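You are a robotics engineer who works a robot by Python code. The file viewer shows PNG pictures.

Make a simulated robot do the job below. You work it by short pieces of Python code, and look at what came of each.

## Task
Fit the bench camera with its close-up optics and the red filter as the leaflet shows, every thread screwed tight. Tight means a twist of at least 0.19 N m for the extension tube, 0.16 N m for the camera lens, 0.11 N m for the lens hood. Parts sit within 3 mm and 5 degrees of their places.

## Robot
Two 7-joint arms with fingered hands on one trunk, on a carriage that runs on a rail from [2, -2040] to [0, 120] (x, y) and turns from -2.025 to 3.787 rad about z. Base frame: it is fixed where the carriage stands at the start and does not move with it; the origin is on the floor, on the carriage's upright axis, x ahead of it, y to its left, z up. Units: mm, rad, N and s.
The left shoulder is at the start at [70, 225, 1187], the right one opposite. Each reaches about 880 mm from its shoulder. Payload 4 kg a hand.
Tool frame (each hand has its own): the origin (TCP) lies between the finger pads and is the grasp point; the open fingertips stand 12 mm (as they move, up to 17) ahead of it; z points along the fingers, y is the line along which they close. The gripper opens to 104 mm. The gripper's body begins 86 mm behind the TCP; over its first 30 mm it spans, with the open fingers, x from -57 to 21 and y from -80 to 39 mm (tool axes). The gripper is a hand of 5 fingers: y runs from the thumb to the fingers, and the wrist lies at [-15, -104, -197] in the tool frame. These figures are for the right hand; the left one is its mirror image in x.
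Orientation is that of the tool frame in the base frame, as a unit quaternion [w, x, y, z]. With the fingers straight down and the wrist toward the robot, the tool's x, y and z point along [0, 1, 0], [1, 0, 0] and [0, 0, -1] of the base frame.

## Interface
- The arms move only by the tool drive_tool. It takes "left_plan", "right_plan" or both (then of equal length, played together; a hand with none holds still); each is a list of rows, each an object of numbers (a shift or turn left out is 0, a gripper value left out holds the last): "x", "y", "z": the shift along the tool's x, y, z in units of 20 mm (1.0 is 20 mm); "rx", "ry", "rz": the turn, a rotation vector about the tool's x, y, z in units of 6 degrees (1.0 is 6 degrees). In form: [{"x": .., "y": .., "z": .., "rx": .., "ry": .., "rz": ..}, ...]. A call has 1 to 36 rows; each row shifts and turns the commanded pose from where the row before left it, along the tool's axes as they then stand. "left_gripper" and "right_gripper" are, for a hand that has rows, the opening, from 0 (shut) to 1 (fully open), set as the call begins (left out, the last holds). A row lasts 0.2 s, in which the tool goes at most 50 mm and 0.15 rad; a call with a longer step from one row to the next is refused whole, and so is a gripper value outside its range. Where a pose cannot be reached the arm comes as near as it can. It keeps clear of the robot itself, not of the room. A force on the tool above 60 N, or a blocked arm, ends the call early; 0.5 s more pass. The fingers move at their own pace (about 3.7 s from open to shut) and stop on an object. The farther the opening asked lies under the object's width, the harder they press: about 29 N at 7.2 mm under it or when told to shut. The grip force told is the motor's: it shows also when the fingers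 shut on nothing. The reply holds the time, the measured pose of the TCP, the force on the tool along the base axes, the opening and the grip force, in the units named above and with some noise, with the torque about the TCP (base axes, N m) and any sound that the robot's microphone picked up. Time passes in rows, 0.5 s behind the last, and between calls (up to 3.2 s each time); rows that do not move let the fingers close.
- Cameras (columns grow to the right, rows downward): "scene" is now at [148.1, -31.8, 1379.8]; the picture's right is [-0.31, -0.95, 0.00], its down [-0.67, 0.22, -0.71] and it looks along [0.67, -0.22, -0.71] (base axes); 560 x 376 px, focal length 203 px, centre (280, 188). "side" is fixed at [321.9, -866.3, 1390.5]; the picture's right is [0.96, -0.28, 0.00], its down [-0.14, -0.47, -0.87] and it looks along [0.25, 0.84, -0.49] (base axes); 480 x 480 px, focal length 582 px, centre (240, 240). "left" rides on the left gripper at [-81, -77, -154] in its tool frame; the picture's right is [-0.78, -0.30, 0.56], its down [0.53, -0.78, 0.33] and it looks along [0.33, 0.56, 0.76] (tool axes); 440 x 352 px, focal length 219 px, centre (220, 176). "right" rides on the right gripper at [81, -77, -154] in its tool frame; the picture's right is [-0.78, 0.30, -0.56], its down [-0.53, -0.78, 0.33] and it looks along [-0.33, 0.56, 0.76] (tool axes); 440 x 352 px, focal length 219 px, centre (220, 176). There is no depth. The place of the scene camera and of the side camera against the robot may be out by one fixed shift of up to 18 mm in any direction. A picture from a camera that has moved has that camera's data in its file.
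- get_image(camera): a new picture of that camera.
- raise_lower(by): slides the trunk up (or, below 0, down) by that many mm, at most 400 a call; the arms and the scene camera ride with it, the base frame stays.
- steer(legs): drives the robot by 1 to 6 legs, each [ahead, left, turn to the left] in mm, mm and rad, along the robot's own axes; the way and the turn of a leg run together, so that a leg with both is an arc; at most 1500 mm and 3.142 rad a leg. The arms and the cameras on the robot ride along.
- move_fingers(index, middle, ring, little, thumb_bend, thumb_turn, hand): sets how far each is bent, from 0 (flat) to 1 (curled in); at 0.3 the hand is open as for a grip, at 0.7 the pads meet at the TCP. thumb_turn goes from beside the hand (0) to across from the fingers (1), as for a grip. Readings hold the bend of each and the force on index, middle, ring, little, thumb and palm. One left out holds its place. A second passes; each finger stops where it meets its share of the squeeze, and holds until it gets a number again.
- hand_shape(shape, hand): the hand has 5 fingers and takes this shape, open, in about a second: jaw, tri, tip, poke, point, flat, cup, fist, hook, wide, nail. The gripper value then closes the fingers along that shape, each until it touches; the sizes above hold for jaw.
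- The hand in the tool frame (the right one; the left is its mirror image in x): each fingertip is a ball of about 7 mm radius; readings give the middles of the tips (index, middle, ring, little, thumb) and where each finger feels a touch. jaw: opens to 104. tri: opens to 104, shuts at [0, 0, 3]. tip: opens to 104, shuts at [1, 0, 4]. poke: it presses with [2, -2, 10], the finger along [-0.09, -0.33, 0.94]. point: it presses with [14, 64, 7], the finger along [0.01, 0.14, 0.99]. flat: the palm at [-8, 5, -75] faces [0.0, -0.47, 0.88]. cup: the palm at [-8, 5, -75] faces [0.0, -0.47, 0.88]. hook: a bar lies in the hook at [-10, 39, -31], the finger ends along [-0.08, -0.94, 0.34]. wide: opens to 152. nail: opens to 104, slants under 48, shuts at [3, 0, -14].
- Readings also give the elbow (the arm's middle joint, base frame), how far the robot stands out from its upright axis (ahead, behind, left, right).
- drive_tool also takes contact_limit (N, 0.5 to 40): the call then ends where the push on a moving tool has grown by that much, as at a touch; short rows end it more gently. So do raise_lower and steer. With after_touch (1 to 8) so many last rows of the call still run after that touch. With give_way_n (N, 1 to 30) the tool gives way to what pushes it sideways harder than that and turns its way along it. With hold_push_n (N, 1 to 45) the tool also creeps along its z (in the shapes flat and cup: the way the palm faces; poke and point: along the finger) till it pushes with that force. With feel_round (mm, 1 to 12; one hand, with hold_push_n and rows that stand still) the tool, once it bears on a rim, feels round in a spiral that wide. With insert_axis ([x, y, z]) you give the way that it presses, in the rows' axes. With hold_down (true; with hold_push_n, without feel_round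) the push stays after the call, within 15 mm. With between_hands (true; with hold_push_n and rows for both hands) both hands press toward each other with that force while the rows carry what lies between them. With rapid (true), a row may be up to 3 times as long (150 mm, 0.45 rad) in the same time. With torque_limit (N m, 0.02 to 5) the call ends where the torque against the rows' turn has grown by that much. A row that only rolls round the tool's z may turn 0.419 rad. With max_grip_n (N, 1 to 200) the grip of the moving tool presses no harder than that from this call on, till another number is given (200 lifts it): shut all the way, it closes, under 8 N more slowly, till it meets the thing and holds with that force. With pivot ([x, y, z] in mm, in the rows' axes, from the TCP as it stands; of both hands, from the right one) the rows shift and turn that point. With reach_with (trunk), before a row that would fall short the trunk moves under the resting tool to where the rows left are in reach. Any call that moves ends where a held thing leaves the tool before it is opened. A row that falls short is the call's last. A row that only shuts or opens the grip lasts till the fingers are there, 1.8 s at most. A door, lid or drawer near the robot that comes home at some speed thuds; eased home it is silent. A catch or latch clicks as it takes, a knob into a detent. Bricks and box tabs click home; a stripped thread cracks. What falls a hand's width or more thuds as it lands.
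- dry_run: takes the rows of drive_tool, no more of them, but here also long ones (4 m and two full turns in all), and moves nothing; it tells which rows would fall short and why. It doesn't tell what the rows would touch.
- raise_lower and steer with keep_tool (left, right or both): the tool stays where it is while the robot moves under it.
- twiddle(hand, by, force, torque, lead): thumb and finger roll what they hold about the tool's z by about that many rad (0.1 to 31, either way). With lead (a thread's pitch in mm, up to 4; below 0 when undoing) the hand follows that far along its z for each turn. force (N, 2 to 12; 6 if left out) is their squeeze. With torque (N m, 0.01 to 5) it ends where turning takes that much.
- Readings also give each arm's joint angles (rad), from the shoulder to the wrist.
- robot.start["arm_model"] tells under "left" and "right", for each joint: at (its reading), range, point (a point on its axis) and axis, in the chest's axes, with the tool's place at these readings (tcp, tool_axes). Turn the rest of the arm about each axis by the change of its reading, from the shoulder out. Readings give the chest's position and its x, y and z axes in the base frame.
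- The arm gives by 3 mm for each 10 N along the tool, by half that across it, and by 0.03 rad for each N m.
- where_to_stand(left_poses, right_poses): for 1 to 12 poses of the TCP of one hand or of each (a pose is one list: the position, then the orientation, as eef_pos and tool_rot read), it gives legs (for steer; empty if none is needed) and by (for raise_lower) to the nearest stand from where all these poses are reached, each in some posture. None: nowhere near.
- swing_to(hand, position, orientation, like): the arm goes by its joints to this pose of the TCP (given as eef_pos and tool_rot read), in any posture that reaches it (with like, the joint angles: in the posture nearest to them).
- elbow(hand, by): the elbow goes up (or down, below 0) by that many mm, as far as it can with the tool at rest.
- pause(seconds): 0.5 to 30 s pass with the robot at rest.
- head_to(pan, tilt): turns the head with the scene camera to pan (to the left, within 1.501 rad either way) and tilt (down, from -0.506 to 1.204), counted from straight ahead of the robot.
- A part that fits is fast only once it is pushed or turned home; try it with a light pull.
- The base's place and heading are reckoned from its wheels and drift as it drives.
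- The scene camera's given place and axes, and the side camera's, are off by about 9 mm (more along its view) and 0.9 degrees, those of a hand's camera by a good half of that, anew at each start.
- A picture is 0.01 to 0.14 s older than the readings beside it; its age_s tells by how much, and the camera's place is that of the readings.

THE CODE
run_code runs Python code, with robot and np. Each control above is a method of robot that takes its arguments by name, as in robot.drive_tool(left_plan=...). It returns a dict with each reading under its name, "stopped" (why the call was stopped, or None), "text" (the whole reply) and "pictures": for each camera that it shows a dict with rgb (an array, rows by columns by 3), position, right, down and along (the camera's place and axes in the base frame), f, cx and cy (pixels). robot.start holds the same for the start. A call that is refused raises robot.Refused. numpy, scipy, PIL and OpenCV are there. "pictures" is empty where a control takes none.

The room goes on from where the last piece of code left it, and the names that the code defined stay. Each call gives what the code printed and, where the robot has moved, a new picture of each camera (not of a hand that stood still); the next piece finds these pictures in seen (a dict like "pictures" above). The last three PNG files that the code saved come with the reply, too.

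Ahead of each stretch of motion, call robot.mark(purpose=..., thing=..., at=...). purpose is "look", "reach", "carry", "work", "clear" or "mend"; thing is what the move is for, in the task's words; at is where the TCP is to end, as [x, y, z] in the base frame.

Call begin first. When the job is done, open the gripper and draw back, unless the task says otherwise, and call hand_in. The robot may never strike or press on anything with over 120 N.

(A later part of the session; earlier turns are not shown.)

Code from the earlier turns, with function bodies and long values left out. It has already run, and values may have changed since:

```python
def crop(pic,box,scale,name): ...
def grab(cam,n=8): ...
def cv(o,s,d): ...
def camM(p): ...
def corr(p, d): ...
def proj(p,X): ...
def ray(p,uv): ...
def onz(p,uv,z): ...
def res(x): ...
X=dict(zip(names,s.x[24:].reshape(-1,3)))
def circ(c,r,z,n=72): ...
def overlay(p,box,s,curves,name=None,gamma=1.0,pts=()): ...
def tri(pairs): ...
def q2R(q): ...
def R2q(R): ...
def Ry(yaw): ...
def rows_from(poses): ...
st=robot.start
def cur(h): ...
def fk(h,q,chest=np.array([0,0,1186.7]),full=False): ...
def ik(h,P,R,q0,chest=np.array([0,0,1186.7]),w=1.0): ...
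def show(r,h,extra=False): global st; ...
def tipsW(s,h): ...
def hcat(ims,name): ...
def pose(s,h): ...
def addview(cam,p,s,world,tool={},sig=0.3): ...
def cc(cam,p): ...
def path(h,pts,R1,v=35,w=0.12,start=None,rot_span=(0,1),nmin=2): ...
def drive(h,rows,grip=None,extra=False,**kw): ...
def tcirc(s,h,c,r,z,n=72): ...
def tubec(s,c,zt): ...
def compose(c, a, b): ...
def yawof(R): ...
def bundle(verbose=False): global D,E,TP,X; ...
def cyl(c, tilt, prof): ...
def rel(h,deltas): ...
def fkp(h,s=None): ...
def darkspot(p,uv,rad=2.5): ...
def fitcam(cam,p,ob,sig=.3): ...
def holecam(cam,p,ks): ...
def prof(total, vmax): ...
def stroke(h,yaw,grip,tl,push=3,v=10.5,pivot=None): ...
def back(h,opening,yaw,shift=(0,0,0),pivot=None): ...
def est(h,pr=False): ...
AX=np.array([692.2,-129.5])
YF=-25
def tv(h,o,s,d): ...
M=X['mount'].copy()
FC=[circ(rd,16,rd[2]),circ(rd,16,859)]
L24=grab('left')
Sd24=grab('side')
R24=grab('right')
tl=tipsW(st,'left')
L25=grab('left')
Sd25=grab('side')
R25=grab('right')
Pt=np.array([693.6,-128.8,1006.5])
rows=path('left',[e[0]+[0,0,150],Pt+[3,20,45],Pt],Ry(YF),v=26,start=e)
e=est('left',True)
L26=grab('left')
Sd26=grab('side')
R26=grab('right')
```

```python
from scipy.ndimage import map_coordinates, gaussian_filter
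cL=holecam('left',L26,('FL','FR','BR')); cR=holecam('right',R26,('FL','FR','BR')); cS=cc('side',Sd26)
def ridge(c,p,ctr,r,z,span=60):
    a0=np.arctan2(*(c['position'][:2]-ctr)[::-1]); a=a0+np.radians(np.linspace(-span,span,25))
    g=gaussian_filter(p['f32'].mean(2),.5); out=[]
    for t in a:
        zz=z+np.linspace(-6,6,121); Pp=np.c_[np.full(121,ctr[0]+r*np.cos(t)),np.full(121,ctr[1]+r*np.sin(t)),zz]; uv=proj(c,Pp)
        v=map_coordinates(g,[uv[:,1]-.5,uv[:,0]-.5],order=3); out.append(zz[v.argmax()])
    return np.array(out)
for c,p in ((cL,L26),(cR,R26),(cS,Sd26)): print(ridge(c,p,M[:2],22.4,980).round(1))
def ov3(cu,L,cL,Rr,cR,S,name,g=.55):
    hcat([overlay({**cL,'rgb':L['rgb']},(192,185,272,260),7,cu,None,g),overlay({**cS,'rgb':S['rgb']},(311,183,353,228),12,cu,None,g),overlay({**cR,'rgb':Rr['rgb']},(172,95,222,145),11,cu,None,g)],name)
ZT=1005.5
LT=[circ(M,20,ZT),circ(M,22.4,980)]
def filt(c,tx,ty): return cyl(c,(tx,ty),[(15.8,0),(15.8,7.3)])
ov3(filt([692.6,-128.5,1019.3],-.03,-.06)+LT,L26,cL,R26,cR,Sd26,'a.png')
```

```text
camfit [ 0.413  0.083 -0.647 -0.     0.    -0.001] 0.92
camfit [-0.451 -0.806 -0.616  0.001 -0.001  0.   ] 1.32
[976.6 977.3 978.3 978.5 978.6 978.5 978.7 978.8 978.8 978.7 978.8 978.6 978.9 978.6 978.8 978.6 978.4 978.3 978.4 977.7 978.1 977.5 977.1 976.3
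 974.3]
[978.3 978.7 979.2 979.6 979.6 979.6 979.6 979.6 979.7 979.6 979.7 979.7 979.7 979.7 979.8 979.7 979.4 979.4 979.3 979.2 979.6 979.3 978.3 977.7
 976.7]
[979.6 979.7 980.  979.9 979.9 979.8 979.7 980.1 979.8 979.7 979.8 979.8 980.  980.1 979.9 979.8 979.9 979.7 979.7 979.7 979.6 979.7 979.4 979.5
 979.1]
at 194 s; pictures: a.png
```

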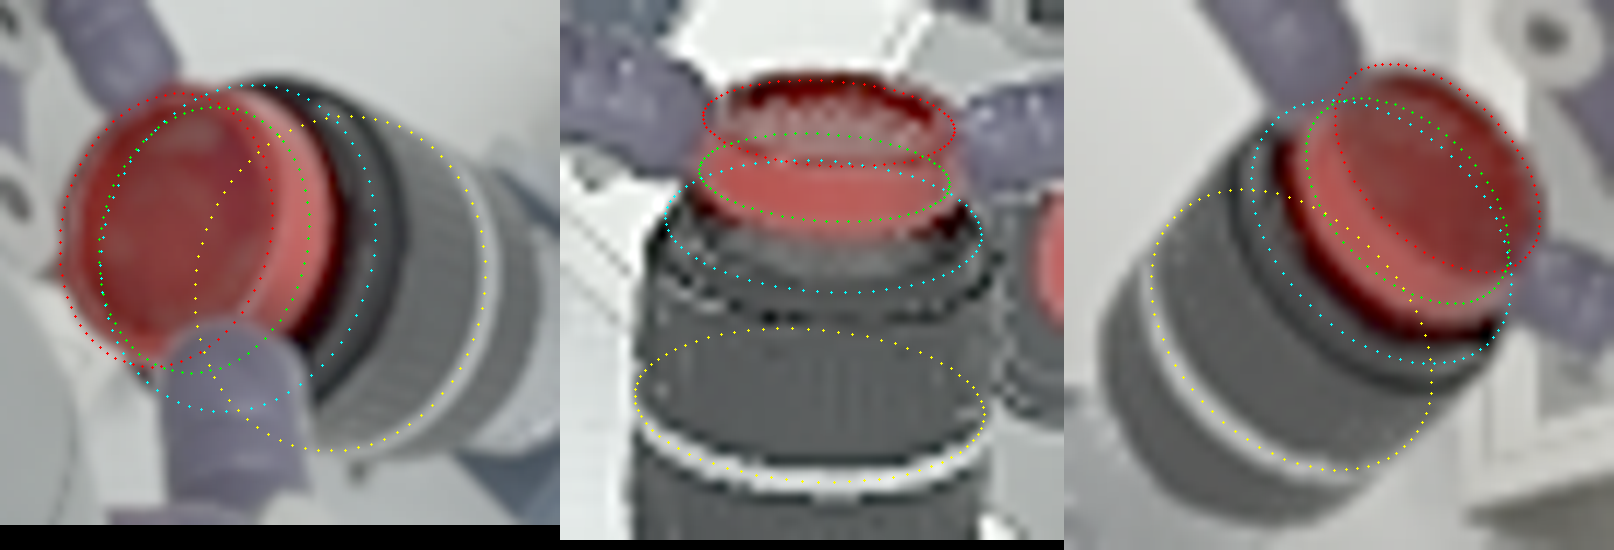

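```python
r=drive('left',rel('left',[(-.3,-.3,-1.2),(-.3,-.3,-1.2)]+[(0,0,-.8)]*11),contact_limit=2,extra=True); e=est('left',True)
L27=grab('left'); s27=dict(st); Sd27=grab('side'); R27=grab('right')
cL=holecam('left',L27,('FL','FR','BR')); cR=holecam('right',R27,('FL','FR','BR'))
LT=[circ(M,20.3,ZT),circ(M,23,980.5)]
def filt(c,tx=0,ty=0): return cyl(c,(tx,ty),[(16,0),(16,8.3)])
ov3(filt([M[0],M[1],e[0][2]+13.5])+LT,L27,cL,R27,cR,Sd27,'a.png')
ov3([],L27,cL,R27,cR,Sd27,'b.png')
```

```text
t 196.1 stop stopped in row 9 (left hand): the force on the tool changed by as much as was asked; the commanded pose now lies on the row's line, as far along as the tool got | pos [693.8, -126.5, 1001.6] yaw -25.0 z [ 0.  0. -1.] F [0.0, -0.3, 0.4] T [-0.01, 0.06, 0.02] open 27.8 grip 4.9 ff [4.9, 0.1, 0.1, 0.1, 5.3, 0.0]
     left_touch : [[-3.0, 15.5, -14.6], None, None, None, [-1.5, -16.6, -13.8]]
     left joints allow a turn about the tool's z of : [0.873, -0.698]
     stopped in row 9 (left hand) : the force on the tool changed by as much as was asked; the commanded pose now lies on the row's line, as far along as the tool got
    tips [[-1.6, 20.5, -13.8], [9.0, -2.7, -56.5], [24.6, -4.4, -63.6], [36.6, -5.9, -69.3], [-2.5, -23.5, -15.9]] q [1.564, -0.065, -1.504, 0.911, 1.164, -1.072, 0.621] elbow [408.4, 182.2, 1184.4] chest [0.9, 0.0, 1186.3]
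   est [[693.0, -126.8, 1001.6], [692.7, -128.4, 1002.9], [692.9, -129.2, 1001.0]] [ 692.9 -128.1 1001.9] tilt [0.001 0.   ]
camfit [-0.168  1.493 -0.047 -0.001 -0.    -0.   ] 1.61
camfit [-0.482 -0.92  -0.774  0.001 -0.001  0.   ] 1.97
at 196 s; pictures: scene, left, side, a.png, b.png
```

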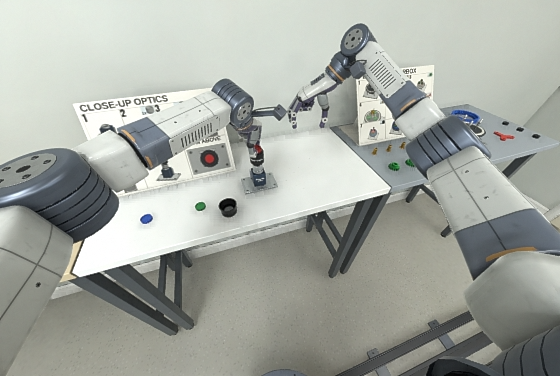

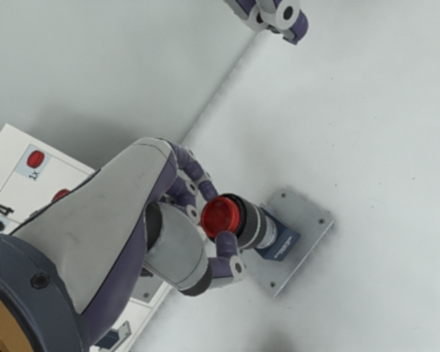

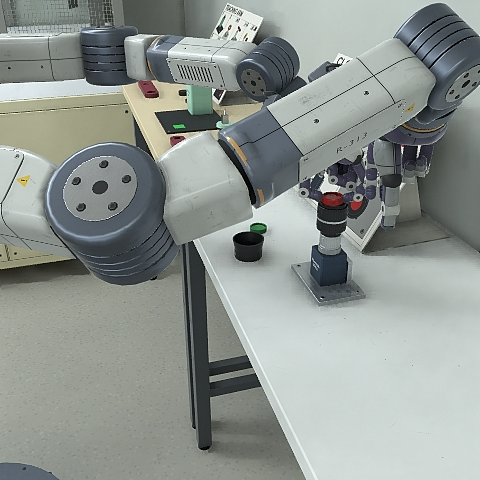

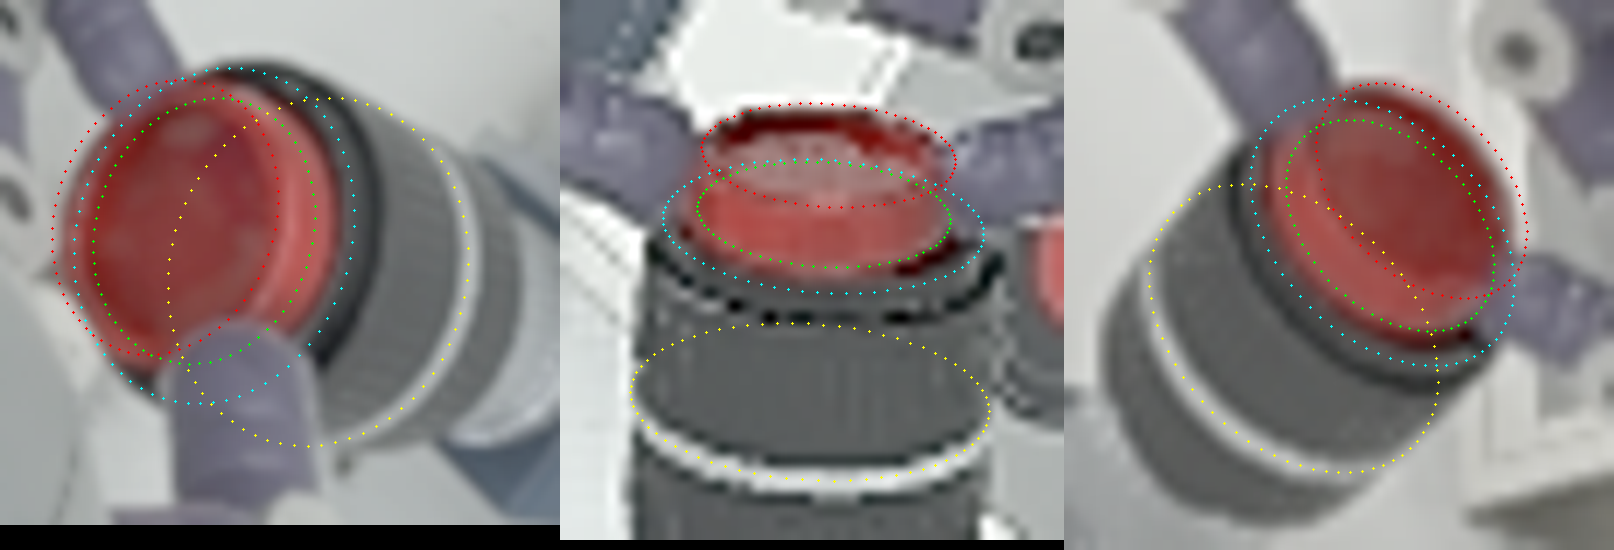

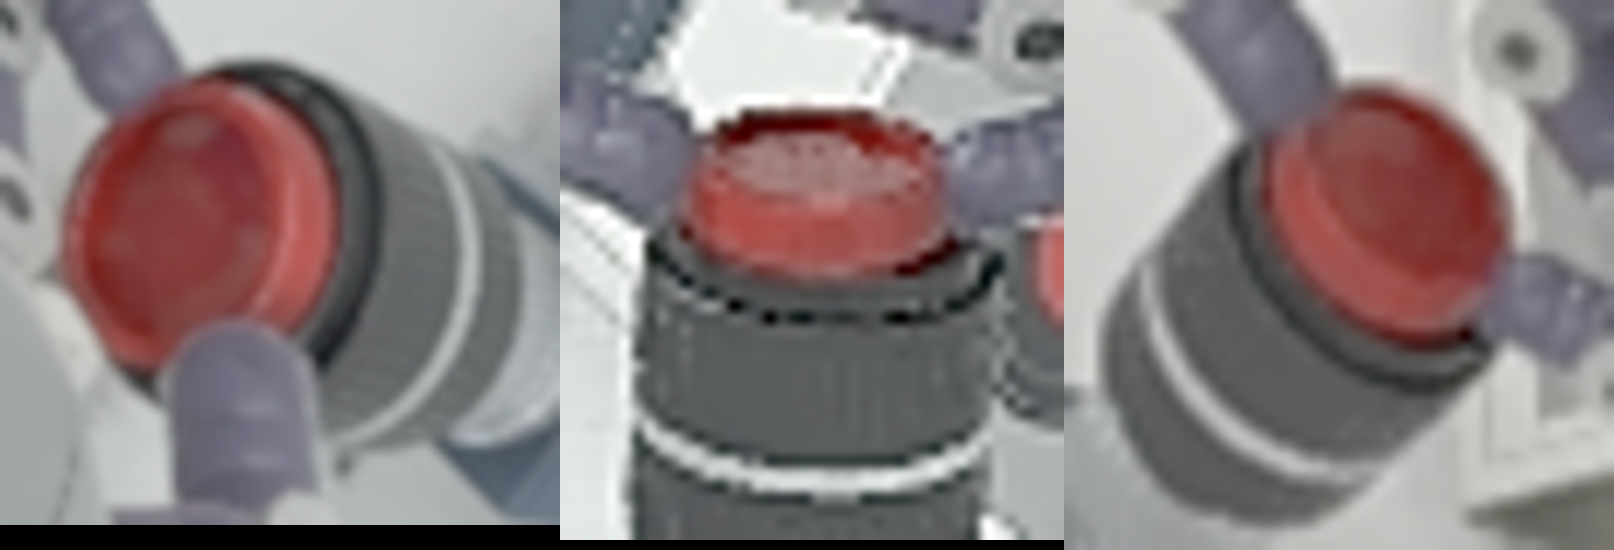

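```python
r=drive('left',rel('left',[(.6,-.1,0),(.55,-.1,-.2)]),extra=True); e=est('left',True)
def look3(zt=None):
    global Ln,Sdn,Rn,cL,cR
    Ln=grab('left'); Sdn=grab('side'); Rn=grab('right')
    cL=holecam('left',Ln,('FL','FR','BR')); cR=holecam('right',Rn,('FL','FR','BR'))
    ov3(filt([M[0],M[1],zt])+LT,Ln,cL,Rn,cR,Sdn,'a.png'); ov3([],Ln,cL,Rn,cR,Sdn,'b.png')
look3(1014.3)
```

```text
t 197.0 stop None | pos [693.7, -127.4, 1000.9] yaw -25.0 z [ 0.  0. -1.] F [-1.7, 0.8, 1.5] T [0.03, 0.04, -0.01] open 27.7 grip 5.1 ff [4.7, 0.2, 0.0, 0.0, 6.3, 0.0]
     left_touch : [[-2.7, 16.8, -15.2], None, None, None, [-1.7, -17.1, -13.0]]
     left joints allow a turn about the tool's z of : [0.873, -0.698]
    tips [[-1.6, 20.5, -13.8], [9.0, -2.7, -56.5], [24.6, -4.4, -63.6], [36.6, -5.9, -69.3], [-2.7, -23.5, -13.6]] q [1.562, -0.068, -1.503, 0.901, 1.166, -1.068, 0.614] elbow [407.8, 184.8, 1182.5] chest [0.7, 0.1, 1186.3]
   est [[692.9, -127.7, 1000.9], [694.3, -128.3, 1002.0], [693.5, -127.8, 1001.7]] [ 693.6 -127.9 1001.5] tilt [ 0.001 -0.001]
camfit [ 1.284  0.032  0.064 -0.     0.001 -0.001] 1.37
camfit [-0.481 -0.849 -0.691  0.001 -0.001  0.   ] 1.61
at 197 s; pictures: scene, side, a.png, b.png
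```

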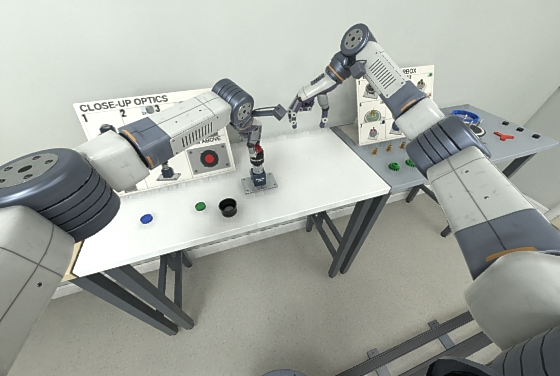

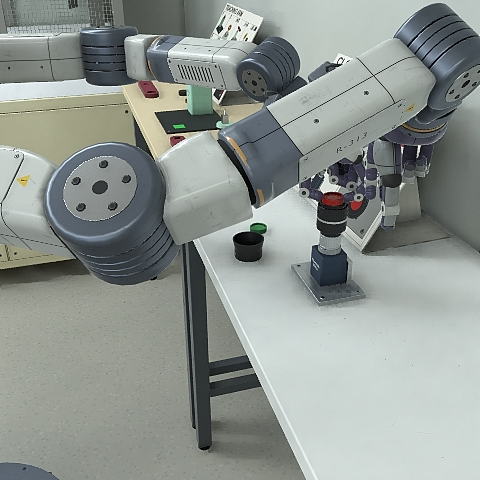

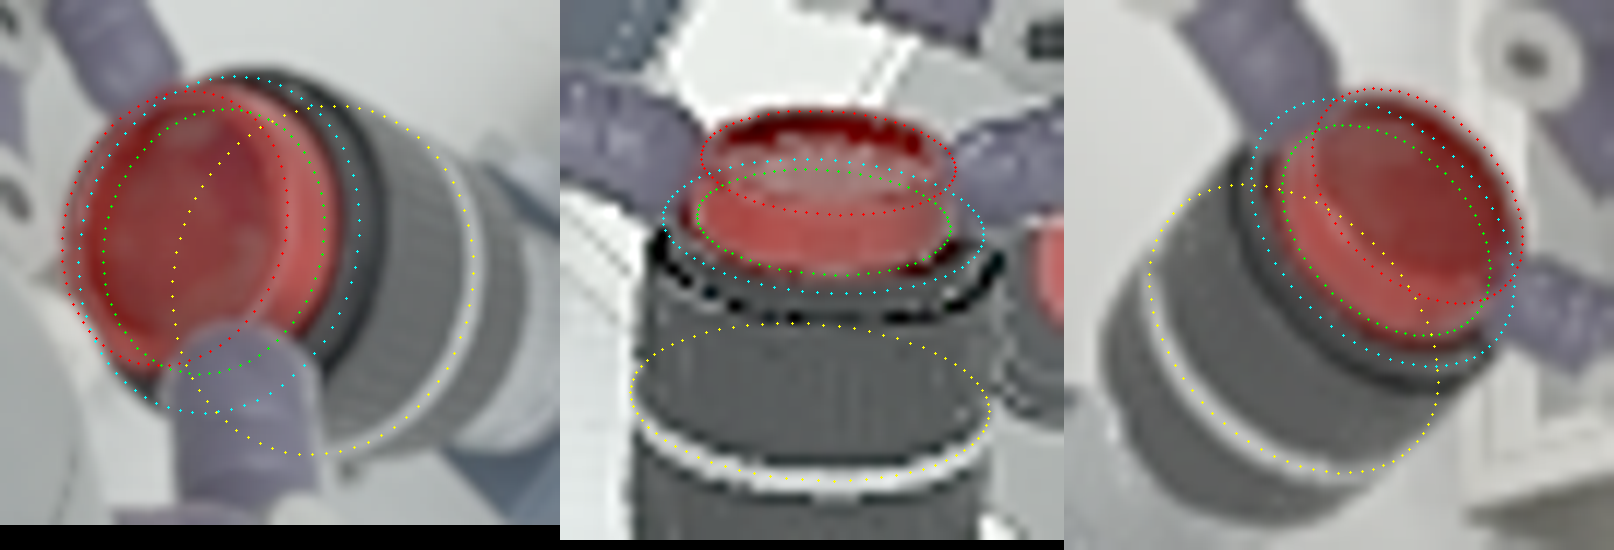

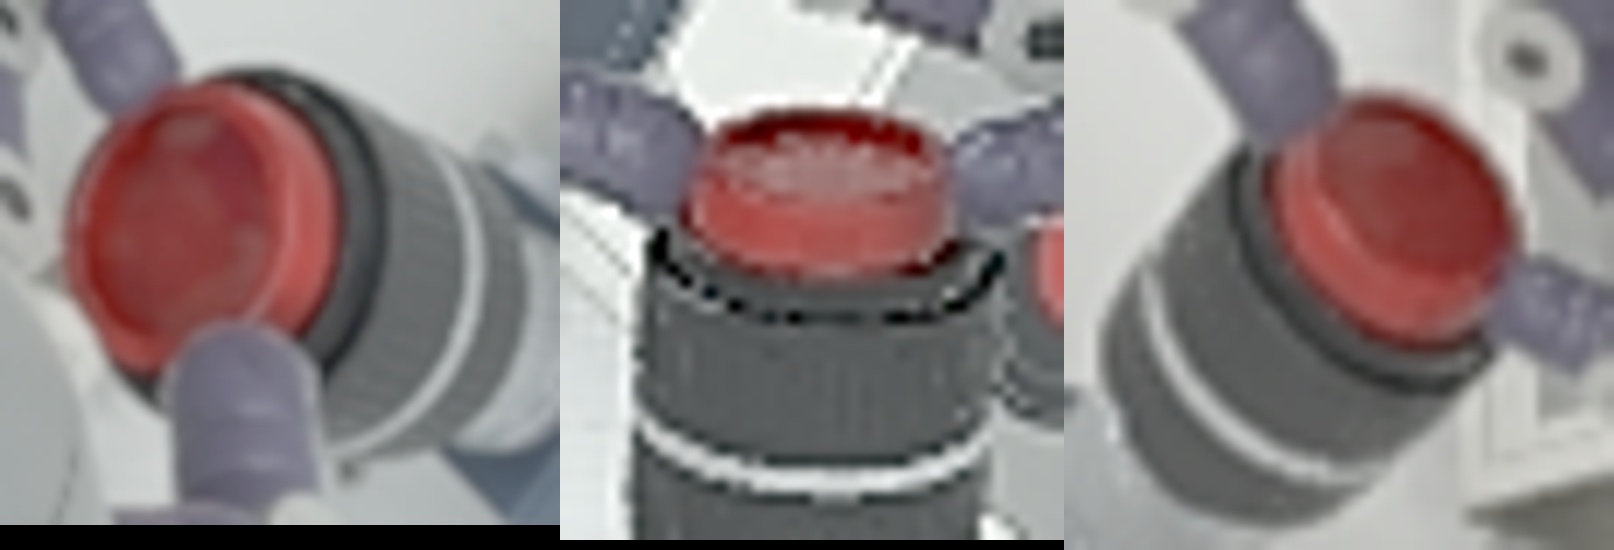

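```python
r=drive('left',rel('left',[(.15,.55,0.1)]),extra=True); e=est('left',True)
look3(1014.0)
```

```text
t 197.3 stop None | pos [693.5, -127.4, 1000.9] yaw -25.0 z [ 0.  0. -1.] F [-0.8, 0.6, 0.7] T [-0.02, -0.01, 0.0] open 27.7 grip 5.1 ff [4.7, 0.0, 0.0, 0.0, 5.4, 0.1]
     left_touch : [[-2.3, 16.1, -13.8], None, None, None, [-2.1, -16.6, -13.8]]
     left joints allow a turn about the tool's z of : [0.873, -0.698]
    tips [[-1.6, 20.5, -13.8], [9.0, -2.7, -56.5], [24.6, -4.4, -63.6], [36.6, -5.9, -69.3], [-2.7, -23.5, -13.6]] q [1.562, -0.068, -1.503, 0.901, 1.166, -1.07, 0.614] elbow [407.8, 184.8, 1182.5] chest [0.7, 0.1, 1186.3]
   est [[692.7, -127.7, 1000.9], [694.1, -127.9, 1001.8], [693.2, -127.6, 1001.7]] [ 693.3 -127.7 1001.5] tilt [0. 0.]
camfit [ 1.264 -0.092 -0.034 -0.     0.001 -0.001] 1.58
camfit [-0.679 -0.954 -0.474  0.001 -0.001  0.   ] 1.07
at 197 s; pictures: scene, side, a.png, b.png
```

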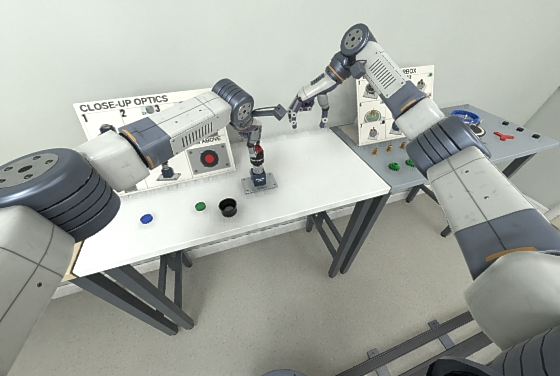

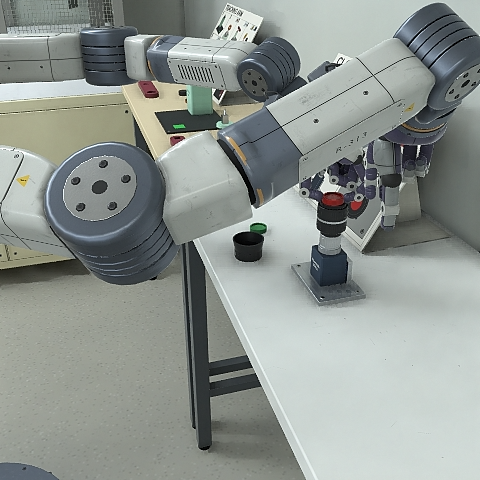

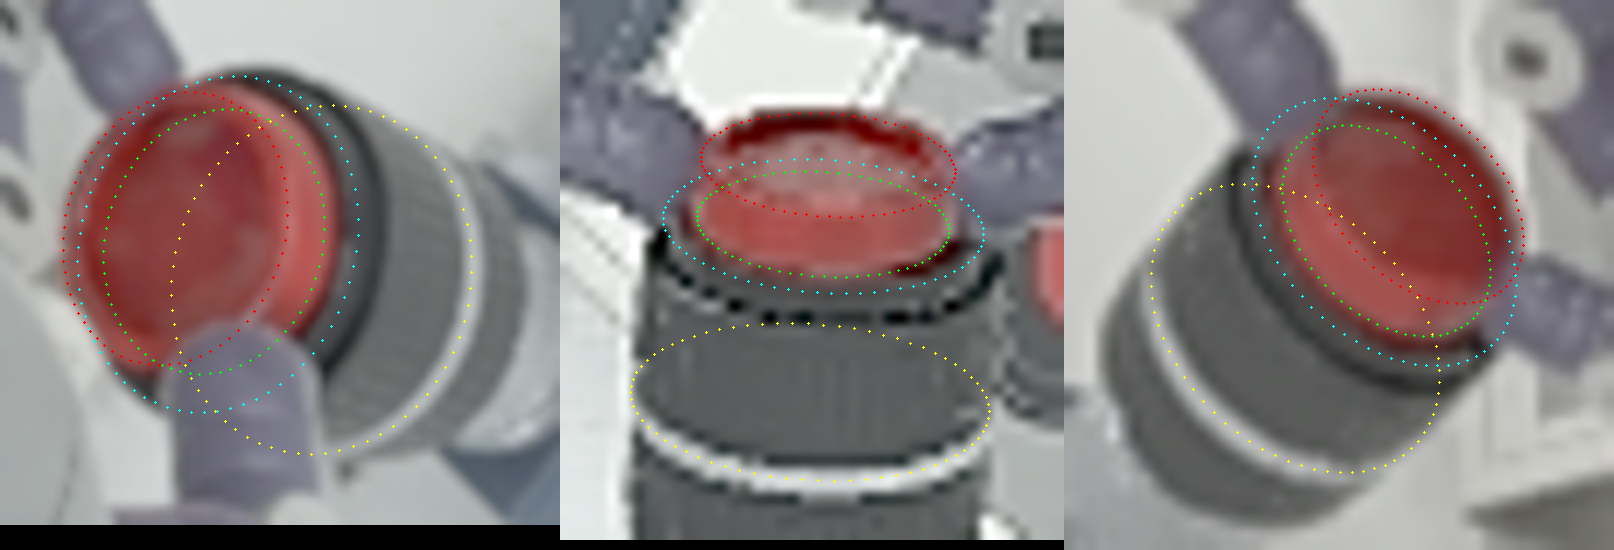

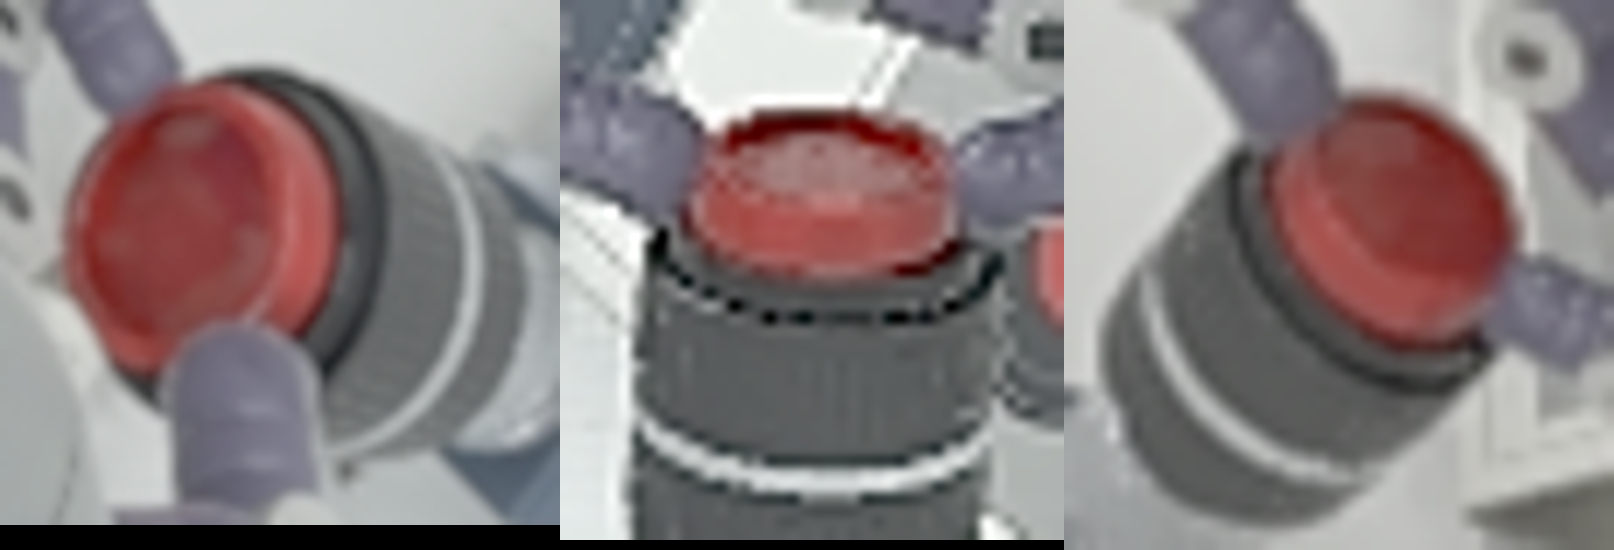

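```python
r=drive('left',[{},{}],grip=39/104,extra=True); e=est('left',True)
look3(1010.0)
```

```text
t 198.8 stop None | pos [693.7, -127.3, 1000.9] yaw -25.0 z [ 0.  0. -1.] F [0.2, 0.1, -1.0] T [0.01, -0.03, 0.0] open 37.7 grip 0.0 ff [0.0, 0.1, 0.0, 0.1, 0.0, 0.0]
     left_mean force : [-0.28, -0.15, 0.23]
     right_mean force : [-0.02, -0.16, -0.08]
     left joints allow a turn about the tool's z of : [0.873, -0.698]
    tips [[-0.7, 26.2, -14.3], [8.5, -3.8, -46.8], [24.9, -7.5, -56.9], [36.1, -7.7, -61.9], [-2.2, -28.7, -14.9]] q [1.562, -0.068, -1.503, 0.902, 1.166, -1.07, 0.616] elbow [407.8, 184.8, 1182.5] chest [0.9, 0.0, 1186.3]
   est [[692.9, -127.6, 1000.9], [693.8, -128.3, 1001.9], [693.3, -127.6, 1001.6]] [ 693.3 -127.8 1001.5] tilt [ 0. -0.]
camfit [ 1.249 -0.113  0.185 -0.     0.001 -0.001] 1.19
camfit [-0.536 -0.804 -0.717  0.001 -0.001  0.   ] 1.56
at 199 s; pictures: scene, left, side, a.png, b.png
```

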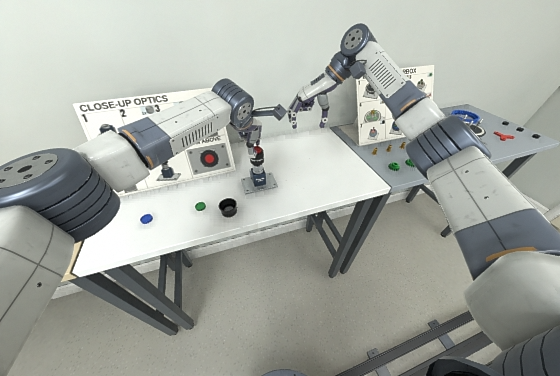

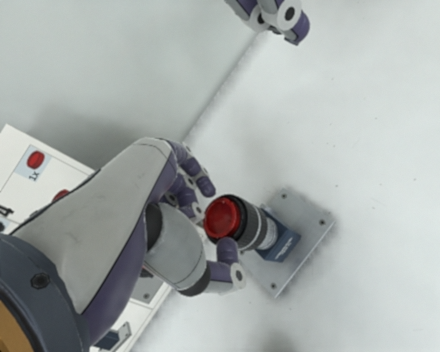

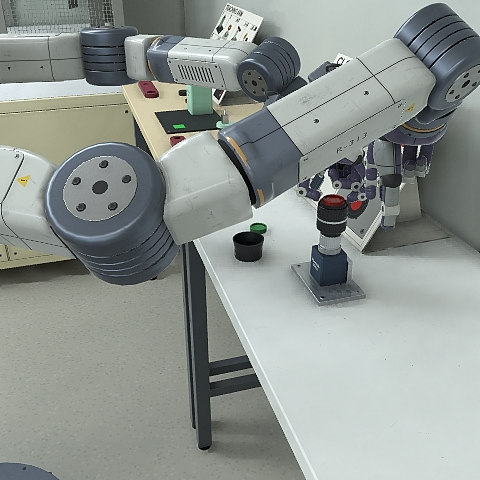

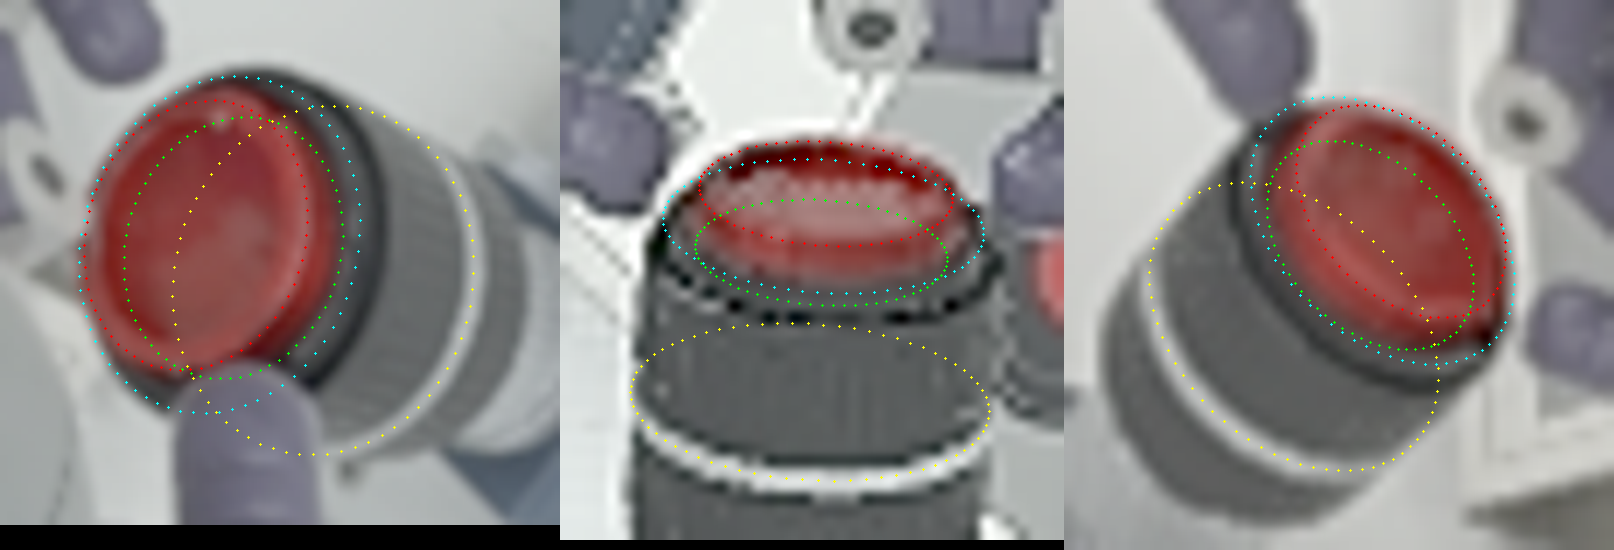

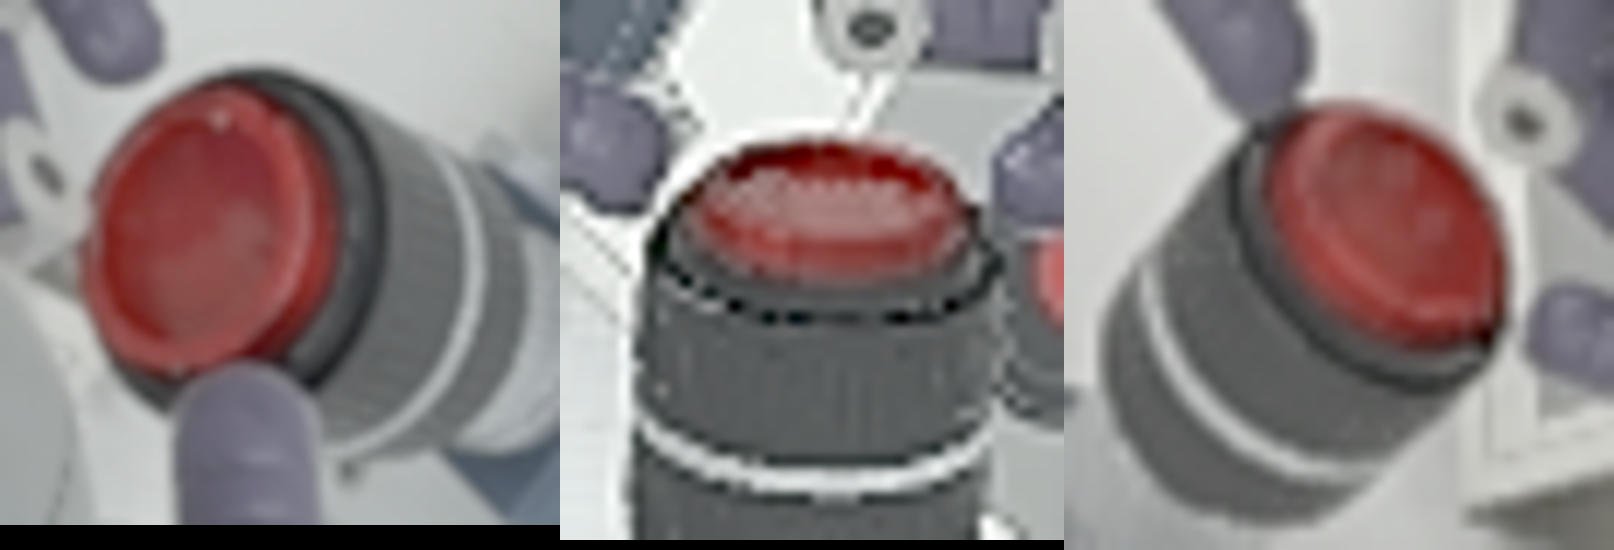

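```python
h=X['hood'].copy(); YH=70
Pw=np.array([610,145,1115.])
print(robot.dry_run(left_plan=rows_from([e,(e[0]+[0,0,60],Ry(YF)),(Pw,Ry(YF))]))['text'])
robot.mark(purpose='clear',thing='red filter',at=Pw.tolist())
r=drive('left',path('left',[e[0]+[0,0,95],Pw],Ry(YF),v=34,start=e),grip=46/104,extra=True)
e=est('right',True); Ph=np.r_[h[:2],882.]
rows=path('right',[[590,-190,1085],Ph+[0,0,150],Ph+[0,0,50],Ph],Ry(YH),v=36,start=e); print(len(rows))
d=robot.dry_run(right_plan=rows); print(d['text'])
if 'every row' in d['text']:
    robot.mark(purpose='reach',thing='lens hood',at=Ph.round().tolist())
    r=drive('right',rows,grip=69/104,extra=True); e=est('right',True)
    R30=grab('right'); s30=dict(st); L30=grab('left'); Sd30=grab('side')
    HOOD=[(27.3,0),(25.5,0),(24.3,21),(24.3,34.3)]
    hcat([overlay(cc('right',R30),(175,160,275,285),7,c_,None,.45,pts=tipsW(st,'right')) for c_ in (cyl(h,(0,0),HOOD),[])],'a.png')
```

```text
every row is in reach
left fingertips at the last pose, as now bent (base frame): [[634.0, 133.0, 1128.0], [611.0, 155.0, 1161.0], [615.0, 171.0, 1170.0], [618.0, 181.0, 1176.0], [584.0, 155.0, 1129.0]]
t 202.0 stop None | pos [609.4, 144.0, 1114.8] yaw -25.0 z [ 0.003 -0.001 -1.   ] F [0.5, -0.4, 0.4] T [-0.01, -0.04, -0.03] open 44.4 grip 0.0 ff [0.1, 0.1, 0.1, 0.1, 0.1, 0.1]
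     left joints allow a turn about the tool's z of : [1.92, -2.618]
    tips [[-1.3, 30.0, -13.7], [8.5, -3.8, -46.8], [24.9, -7.5, -56.9], [36.1, -7.7, -61.9], [-1.3, -30.4, -15.5]] q [1.691, 0.75, -1.356, 1.689, 1.375, -1.288, 0.529] elbow [328.3, 444.6, 1218.9] chest [0.0, -0.1, 1183.9]
   est [[676.7, -293.8, 1076.3], [677.1, -295.2, 1077.1], [677.9, -295.6, 1076.9]] [ 677.2 -294.9 1076.7] tilt [ 0.002 -0.002]
16
every row is in reach
right fingertips at the last pose, as now bent (base frame): [[602.0, 36.0, 878.0], [619.0, 30.0, 878.0], [617.0, -21.0, 937.0], [628.0, -26.0, 944.0], [582.0, -45.0, 879.0]]
t 205.6 stop None | pos [597.5, -6.5, 882.3] yaw 69.9 z [ 0.004 -0.003 -1.   ] F [-0.9, 0.5, 0.1] T [0.03, 0.01, 0.02] open 68.1 grip 0.1 ff [0.1, 0.0, 0.0, 0.0, 0.0, 0.0]
     right joints allow a turn about the tool's z of : [3.316, -1.396]
    tips [[9.7, 40.7, 4.9], [-9.8, 41.7, 3.7], [-25.6, -6.8, -55.1], [-37.4, -7.5, -62.3], [0.1, -41.5, 3.2]] q [1.068, 0.396, -1.101, 1.41, 1.299, -1.126, -0.391] elbow [357.4, -337.6, 1035.2] chest [0.0, -0.0, 1184.4]
   est [[596.2, -5.5, 883.3], [596.2, -7.3, 882.5], [597.0, -6.6, 883.2]] [596.5  -6.5 883. ] tilt [ 0.003 -0.003]
at 206 s; pictures: scene, right, left, side, a.png
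```

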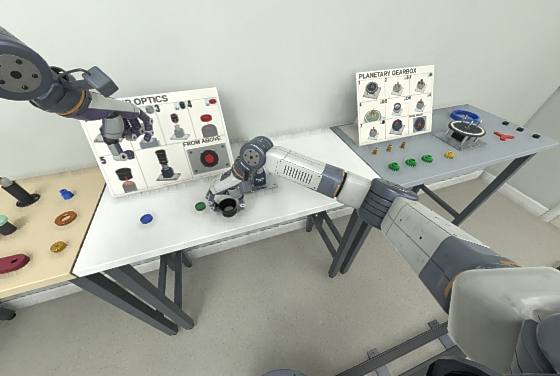

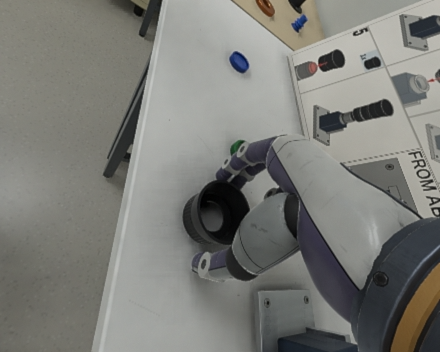

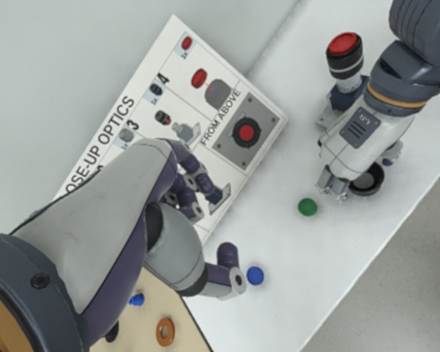

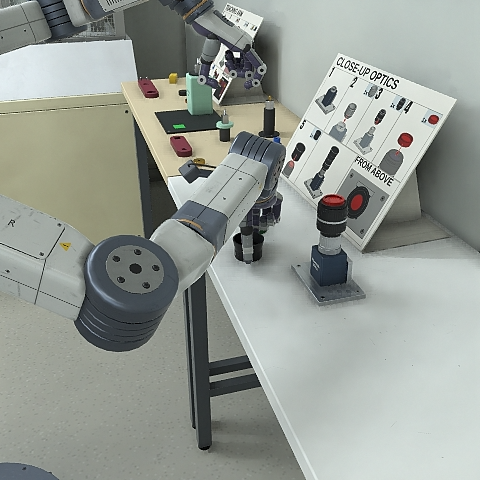

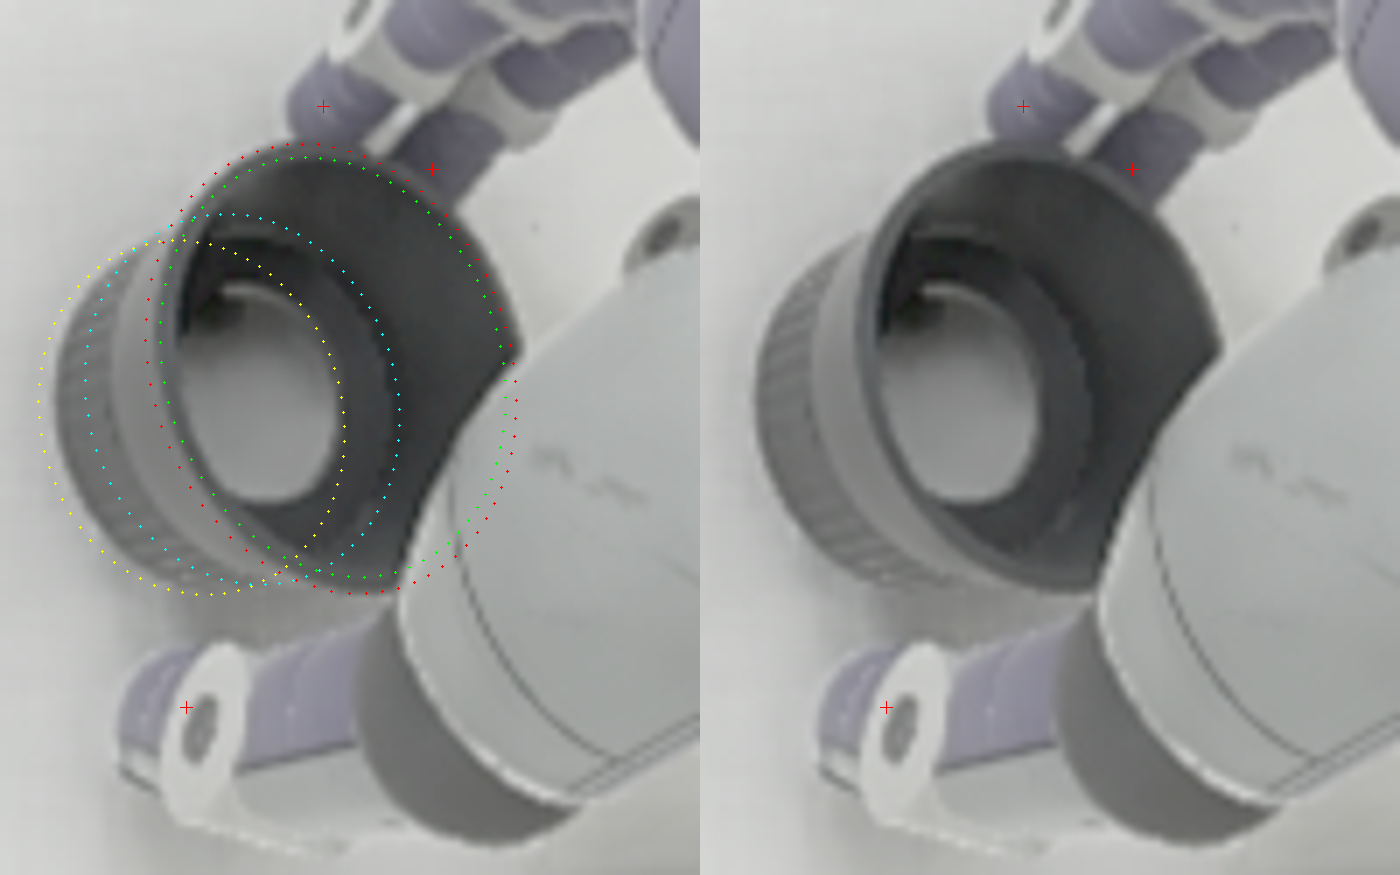

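```python
r=drive('right',path('right',[[595.9,-6.1,876]],Ry(YH),start=e,v=4),grip=62/104)
r=drive('right',[{}]*3,grip=0,max_grip_n=9,extra=True); e=est('right',True); e31=e
R31=grab('right'); s31=dict(st)
HOOD=[(27.3,0),(25.5,0),(23.3,18),(23.3,33.5)]
hcat([overlay(cc('right',R31),(175,160,275,285),7,c_,None,.45) for c_ in (cyl(h,(0,0),HOOD),[])],'a.png')
```

```text
t 206.5 stop None | pos [597.4, -6.0, 874.3] yaw 70.4 z [-0.004  0.001 -1.   ] F [1.0, -0.5, 0.3] T [-0.01, -0.03, 0.03] open 60.3 grip 0.2 ff [0.1, 0.0, 0.0, 0.0, 0.0, 0.0]
     right joints allow a turn about the tool's z of : [2.094, -1.396]
t 208.5 stop None | pos [597.4, -6.1, 874.5] yaw 70.3 z [-0.004 -0.001 -1.   ] F [0.9, -0.5, -0.1] T [-0.02, -0.02, -0.01] open 41.0 grip 9.2 ff [4.4, 4.9, 0.0, 0.1, 8.9, 0.0]
     left_mean force : [-0.23, -0.03, 0.0]
     right_mean force : [0.14, 0.13, -0.27]
     right_touch : [[7.1, 22.4, 3.9], [-7.7, 22.2, 4.1], None, None, [0.2, -24.9, 3.1]]
     right joints allow a turn about the tool's z of : [2.094, -1.396]
    tips [[9.9, 26.9, 3.3], [-8.9, 26.4, 4.3], [-23.5, -6.5, -62.8], [-35.9, -6.8, -68.1], [0.2, -30.3, 3.4]] q [1.058, 0.389, -1.101, 1.396, 1.307, -1.121, -0.41] elbow [352.2, -337.0, 1034.7] chest [0.0, -0.0, 1184.4]
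   est [[596.1, -5.1, 875.5], [594.9, -5.2, 876.0], [595.6, -5.0, 876.6]] [595.5  -5.1 876. ] tilt [-0.005 -0.   ]
at 208 s; pictures: scene, right, side, a.png
```

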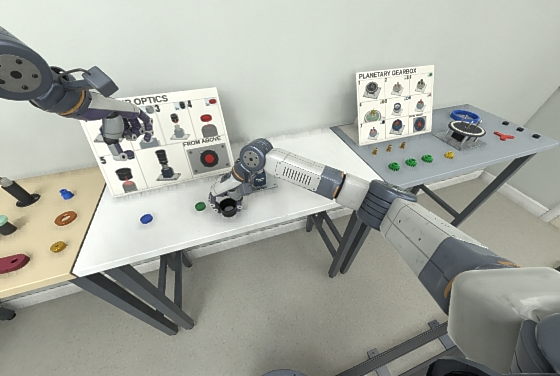

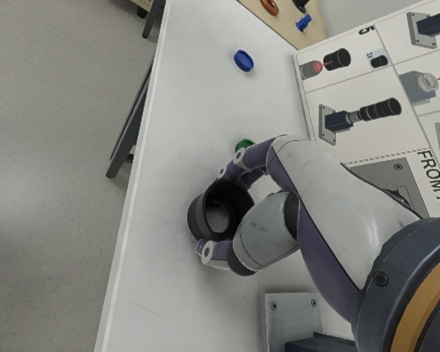

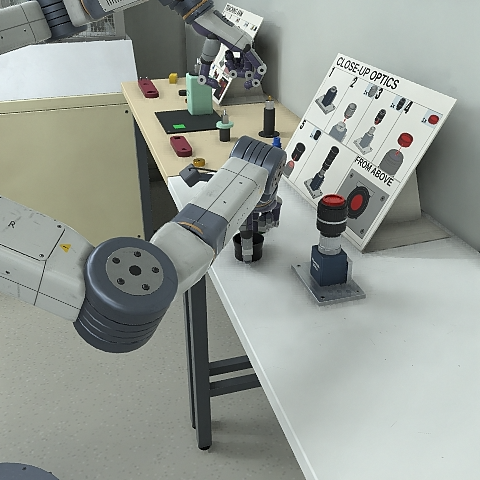

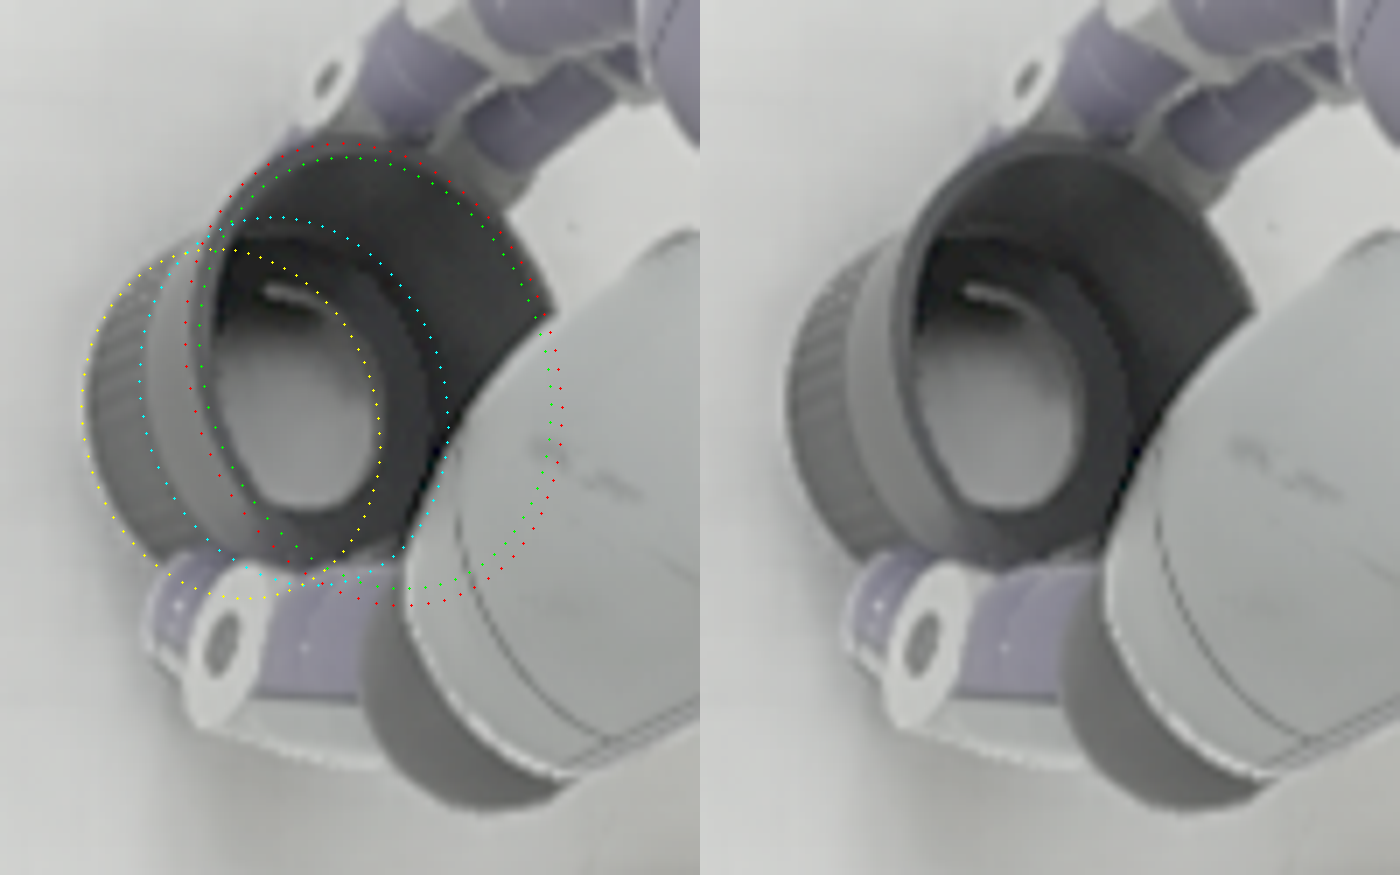

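```python
Pt=np.array([692.0,-129.2,1034.5])
poses=[e,(e[0]+[0,0,170],Ry(75)),(Pt,Ry(90))]+[(np.r_[AX,1020],Ry(a)) for a in range(90,-81,-10)]
d=robot.dry_run(right_plan=rows_from(poses)); print(d['text'])
robot.mark(purpose='carry',thing='lens hood',at=[692,-130,1022])
rows=path('right',[e[0]+[0,0,200],Pt+[-8,10,45],Pt],Ry(90),v=30,start=e,rot_span=(.15,.9)); print(len(rows))
r=drive('right',rows,extra=True); e=est('right',True)
def lookH(top):
    global Ln,Sdn,Rn,cL,cR
    Ln=grab('left'); Sdn=grab('side'); Rn=grab('right')
    cR=holecam('right',Rn,('FL','FR')); cL=holecam('left',Ln,('FL','BL'))
    cu=cyl(top,(0,0),[(27.3,0),(23.3,33.5)])+[circ(M,23,980.5),circ(M,22.6,1001)]
    for c_,n in ((cu,'a.png'),([],'b.png')):
        hcat([overlay(cR,(160,170,265,265),6,c_,None,.5),overlay({**cS,'rgb':Sdn['rgb']},(308,162,360,228),9,c_,None,.5),overlay(cL,(312,0,378,90),7,c_,None,.5)],n)
lookH(np.r_[M[:2],e[0][2]+16.8])
```

```text
every row is in reach
right fingertips at the last pose, as now bent (base frame): [[705.0, -155.0, 1014.0], [688.0, -159.0, 1014.0], [667.0, -128.0, 1081.0], [655.0, -130.0, 1086.0], [687.0, -101.0, 1016.0]]
14
t 211.8 stop None | pos [692.1, -129.5, 1031.4] yaw 89.8 z [ 0.002  0.004 -1.   ] F [0.0, -0.3, 0.3] T [-0.05, -0.02, 0.0] open 41.0 grip 8.9 ff [4.4, 4.8, 0.0, 0.1, 9.0, 0.0]
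     right_touch : [[6.8, 21.9, 3.7], [-8.0, 22.6, 4.3], None, None, [-0.8, -24.5, 2.8]]
     right joints allow a turn about the tool's z of : [3.316, -0.175]
    tips [[9.9, 26.9, 3.3], [-8.9, 26.4, 4.3], [-25.0, -5.9, -65.6], [-36.8, -4.9, -69.7], [0.2, -30.3, 3.4]] q [1.452, 0.274, -0.927, 0.654, 1.623, -1.618, -1.203] elbow [399.4, -303.1, 1157.9] chest [-0.1, -0.4, 1184.5]
   est [[690.8, -128.5, 1032.4], [691.0, -130.6, 1033.5], [690.5, -129.3, 1033.2]] [ 690.8 -129.5 1033. ] tilt [0.002 0.004]
camfit [-0.303  0.233 -0.075 -0.    -0.    -0.   ] 0.15
camfit [ 0.097  0.04  -0.195 -0.     0.    -0.   ] 0.22
at 212 s; pictures: scene, right, side, a.png, b.png
```

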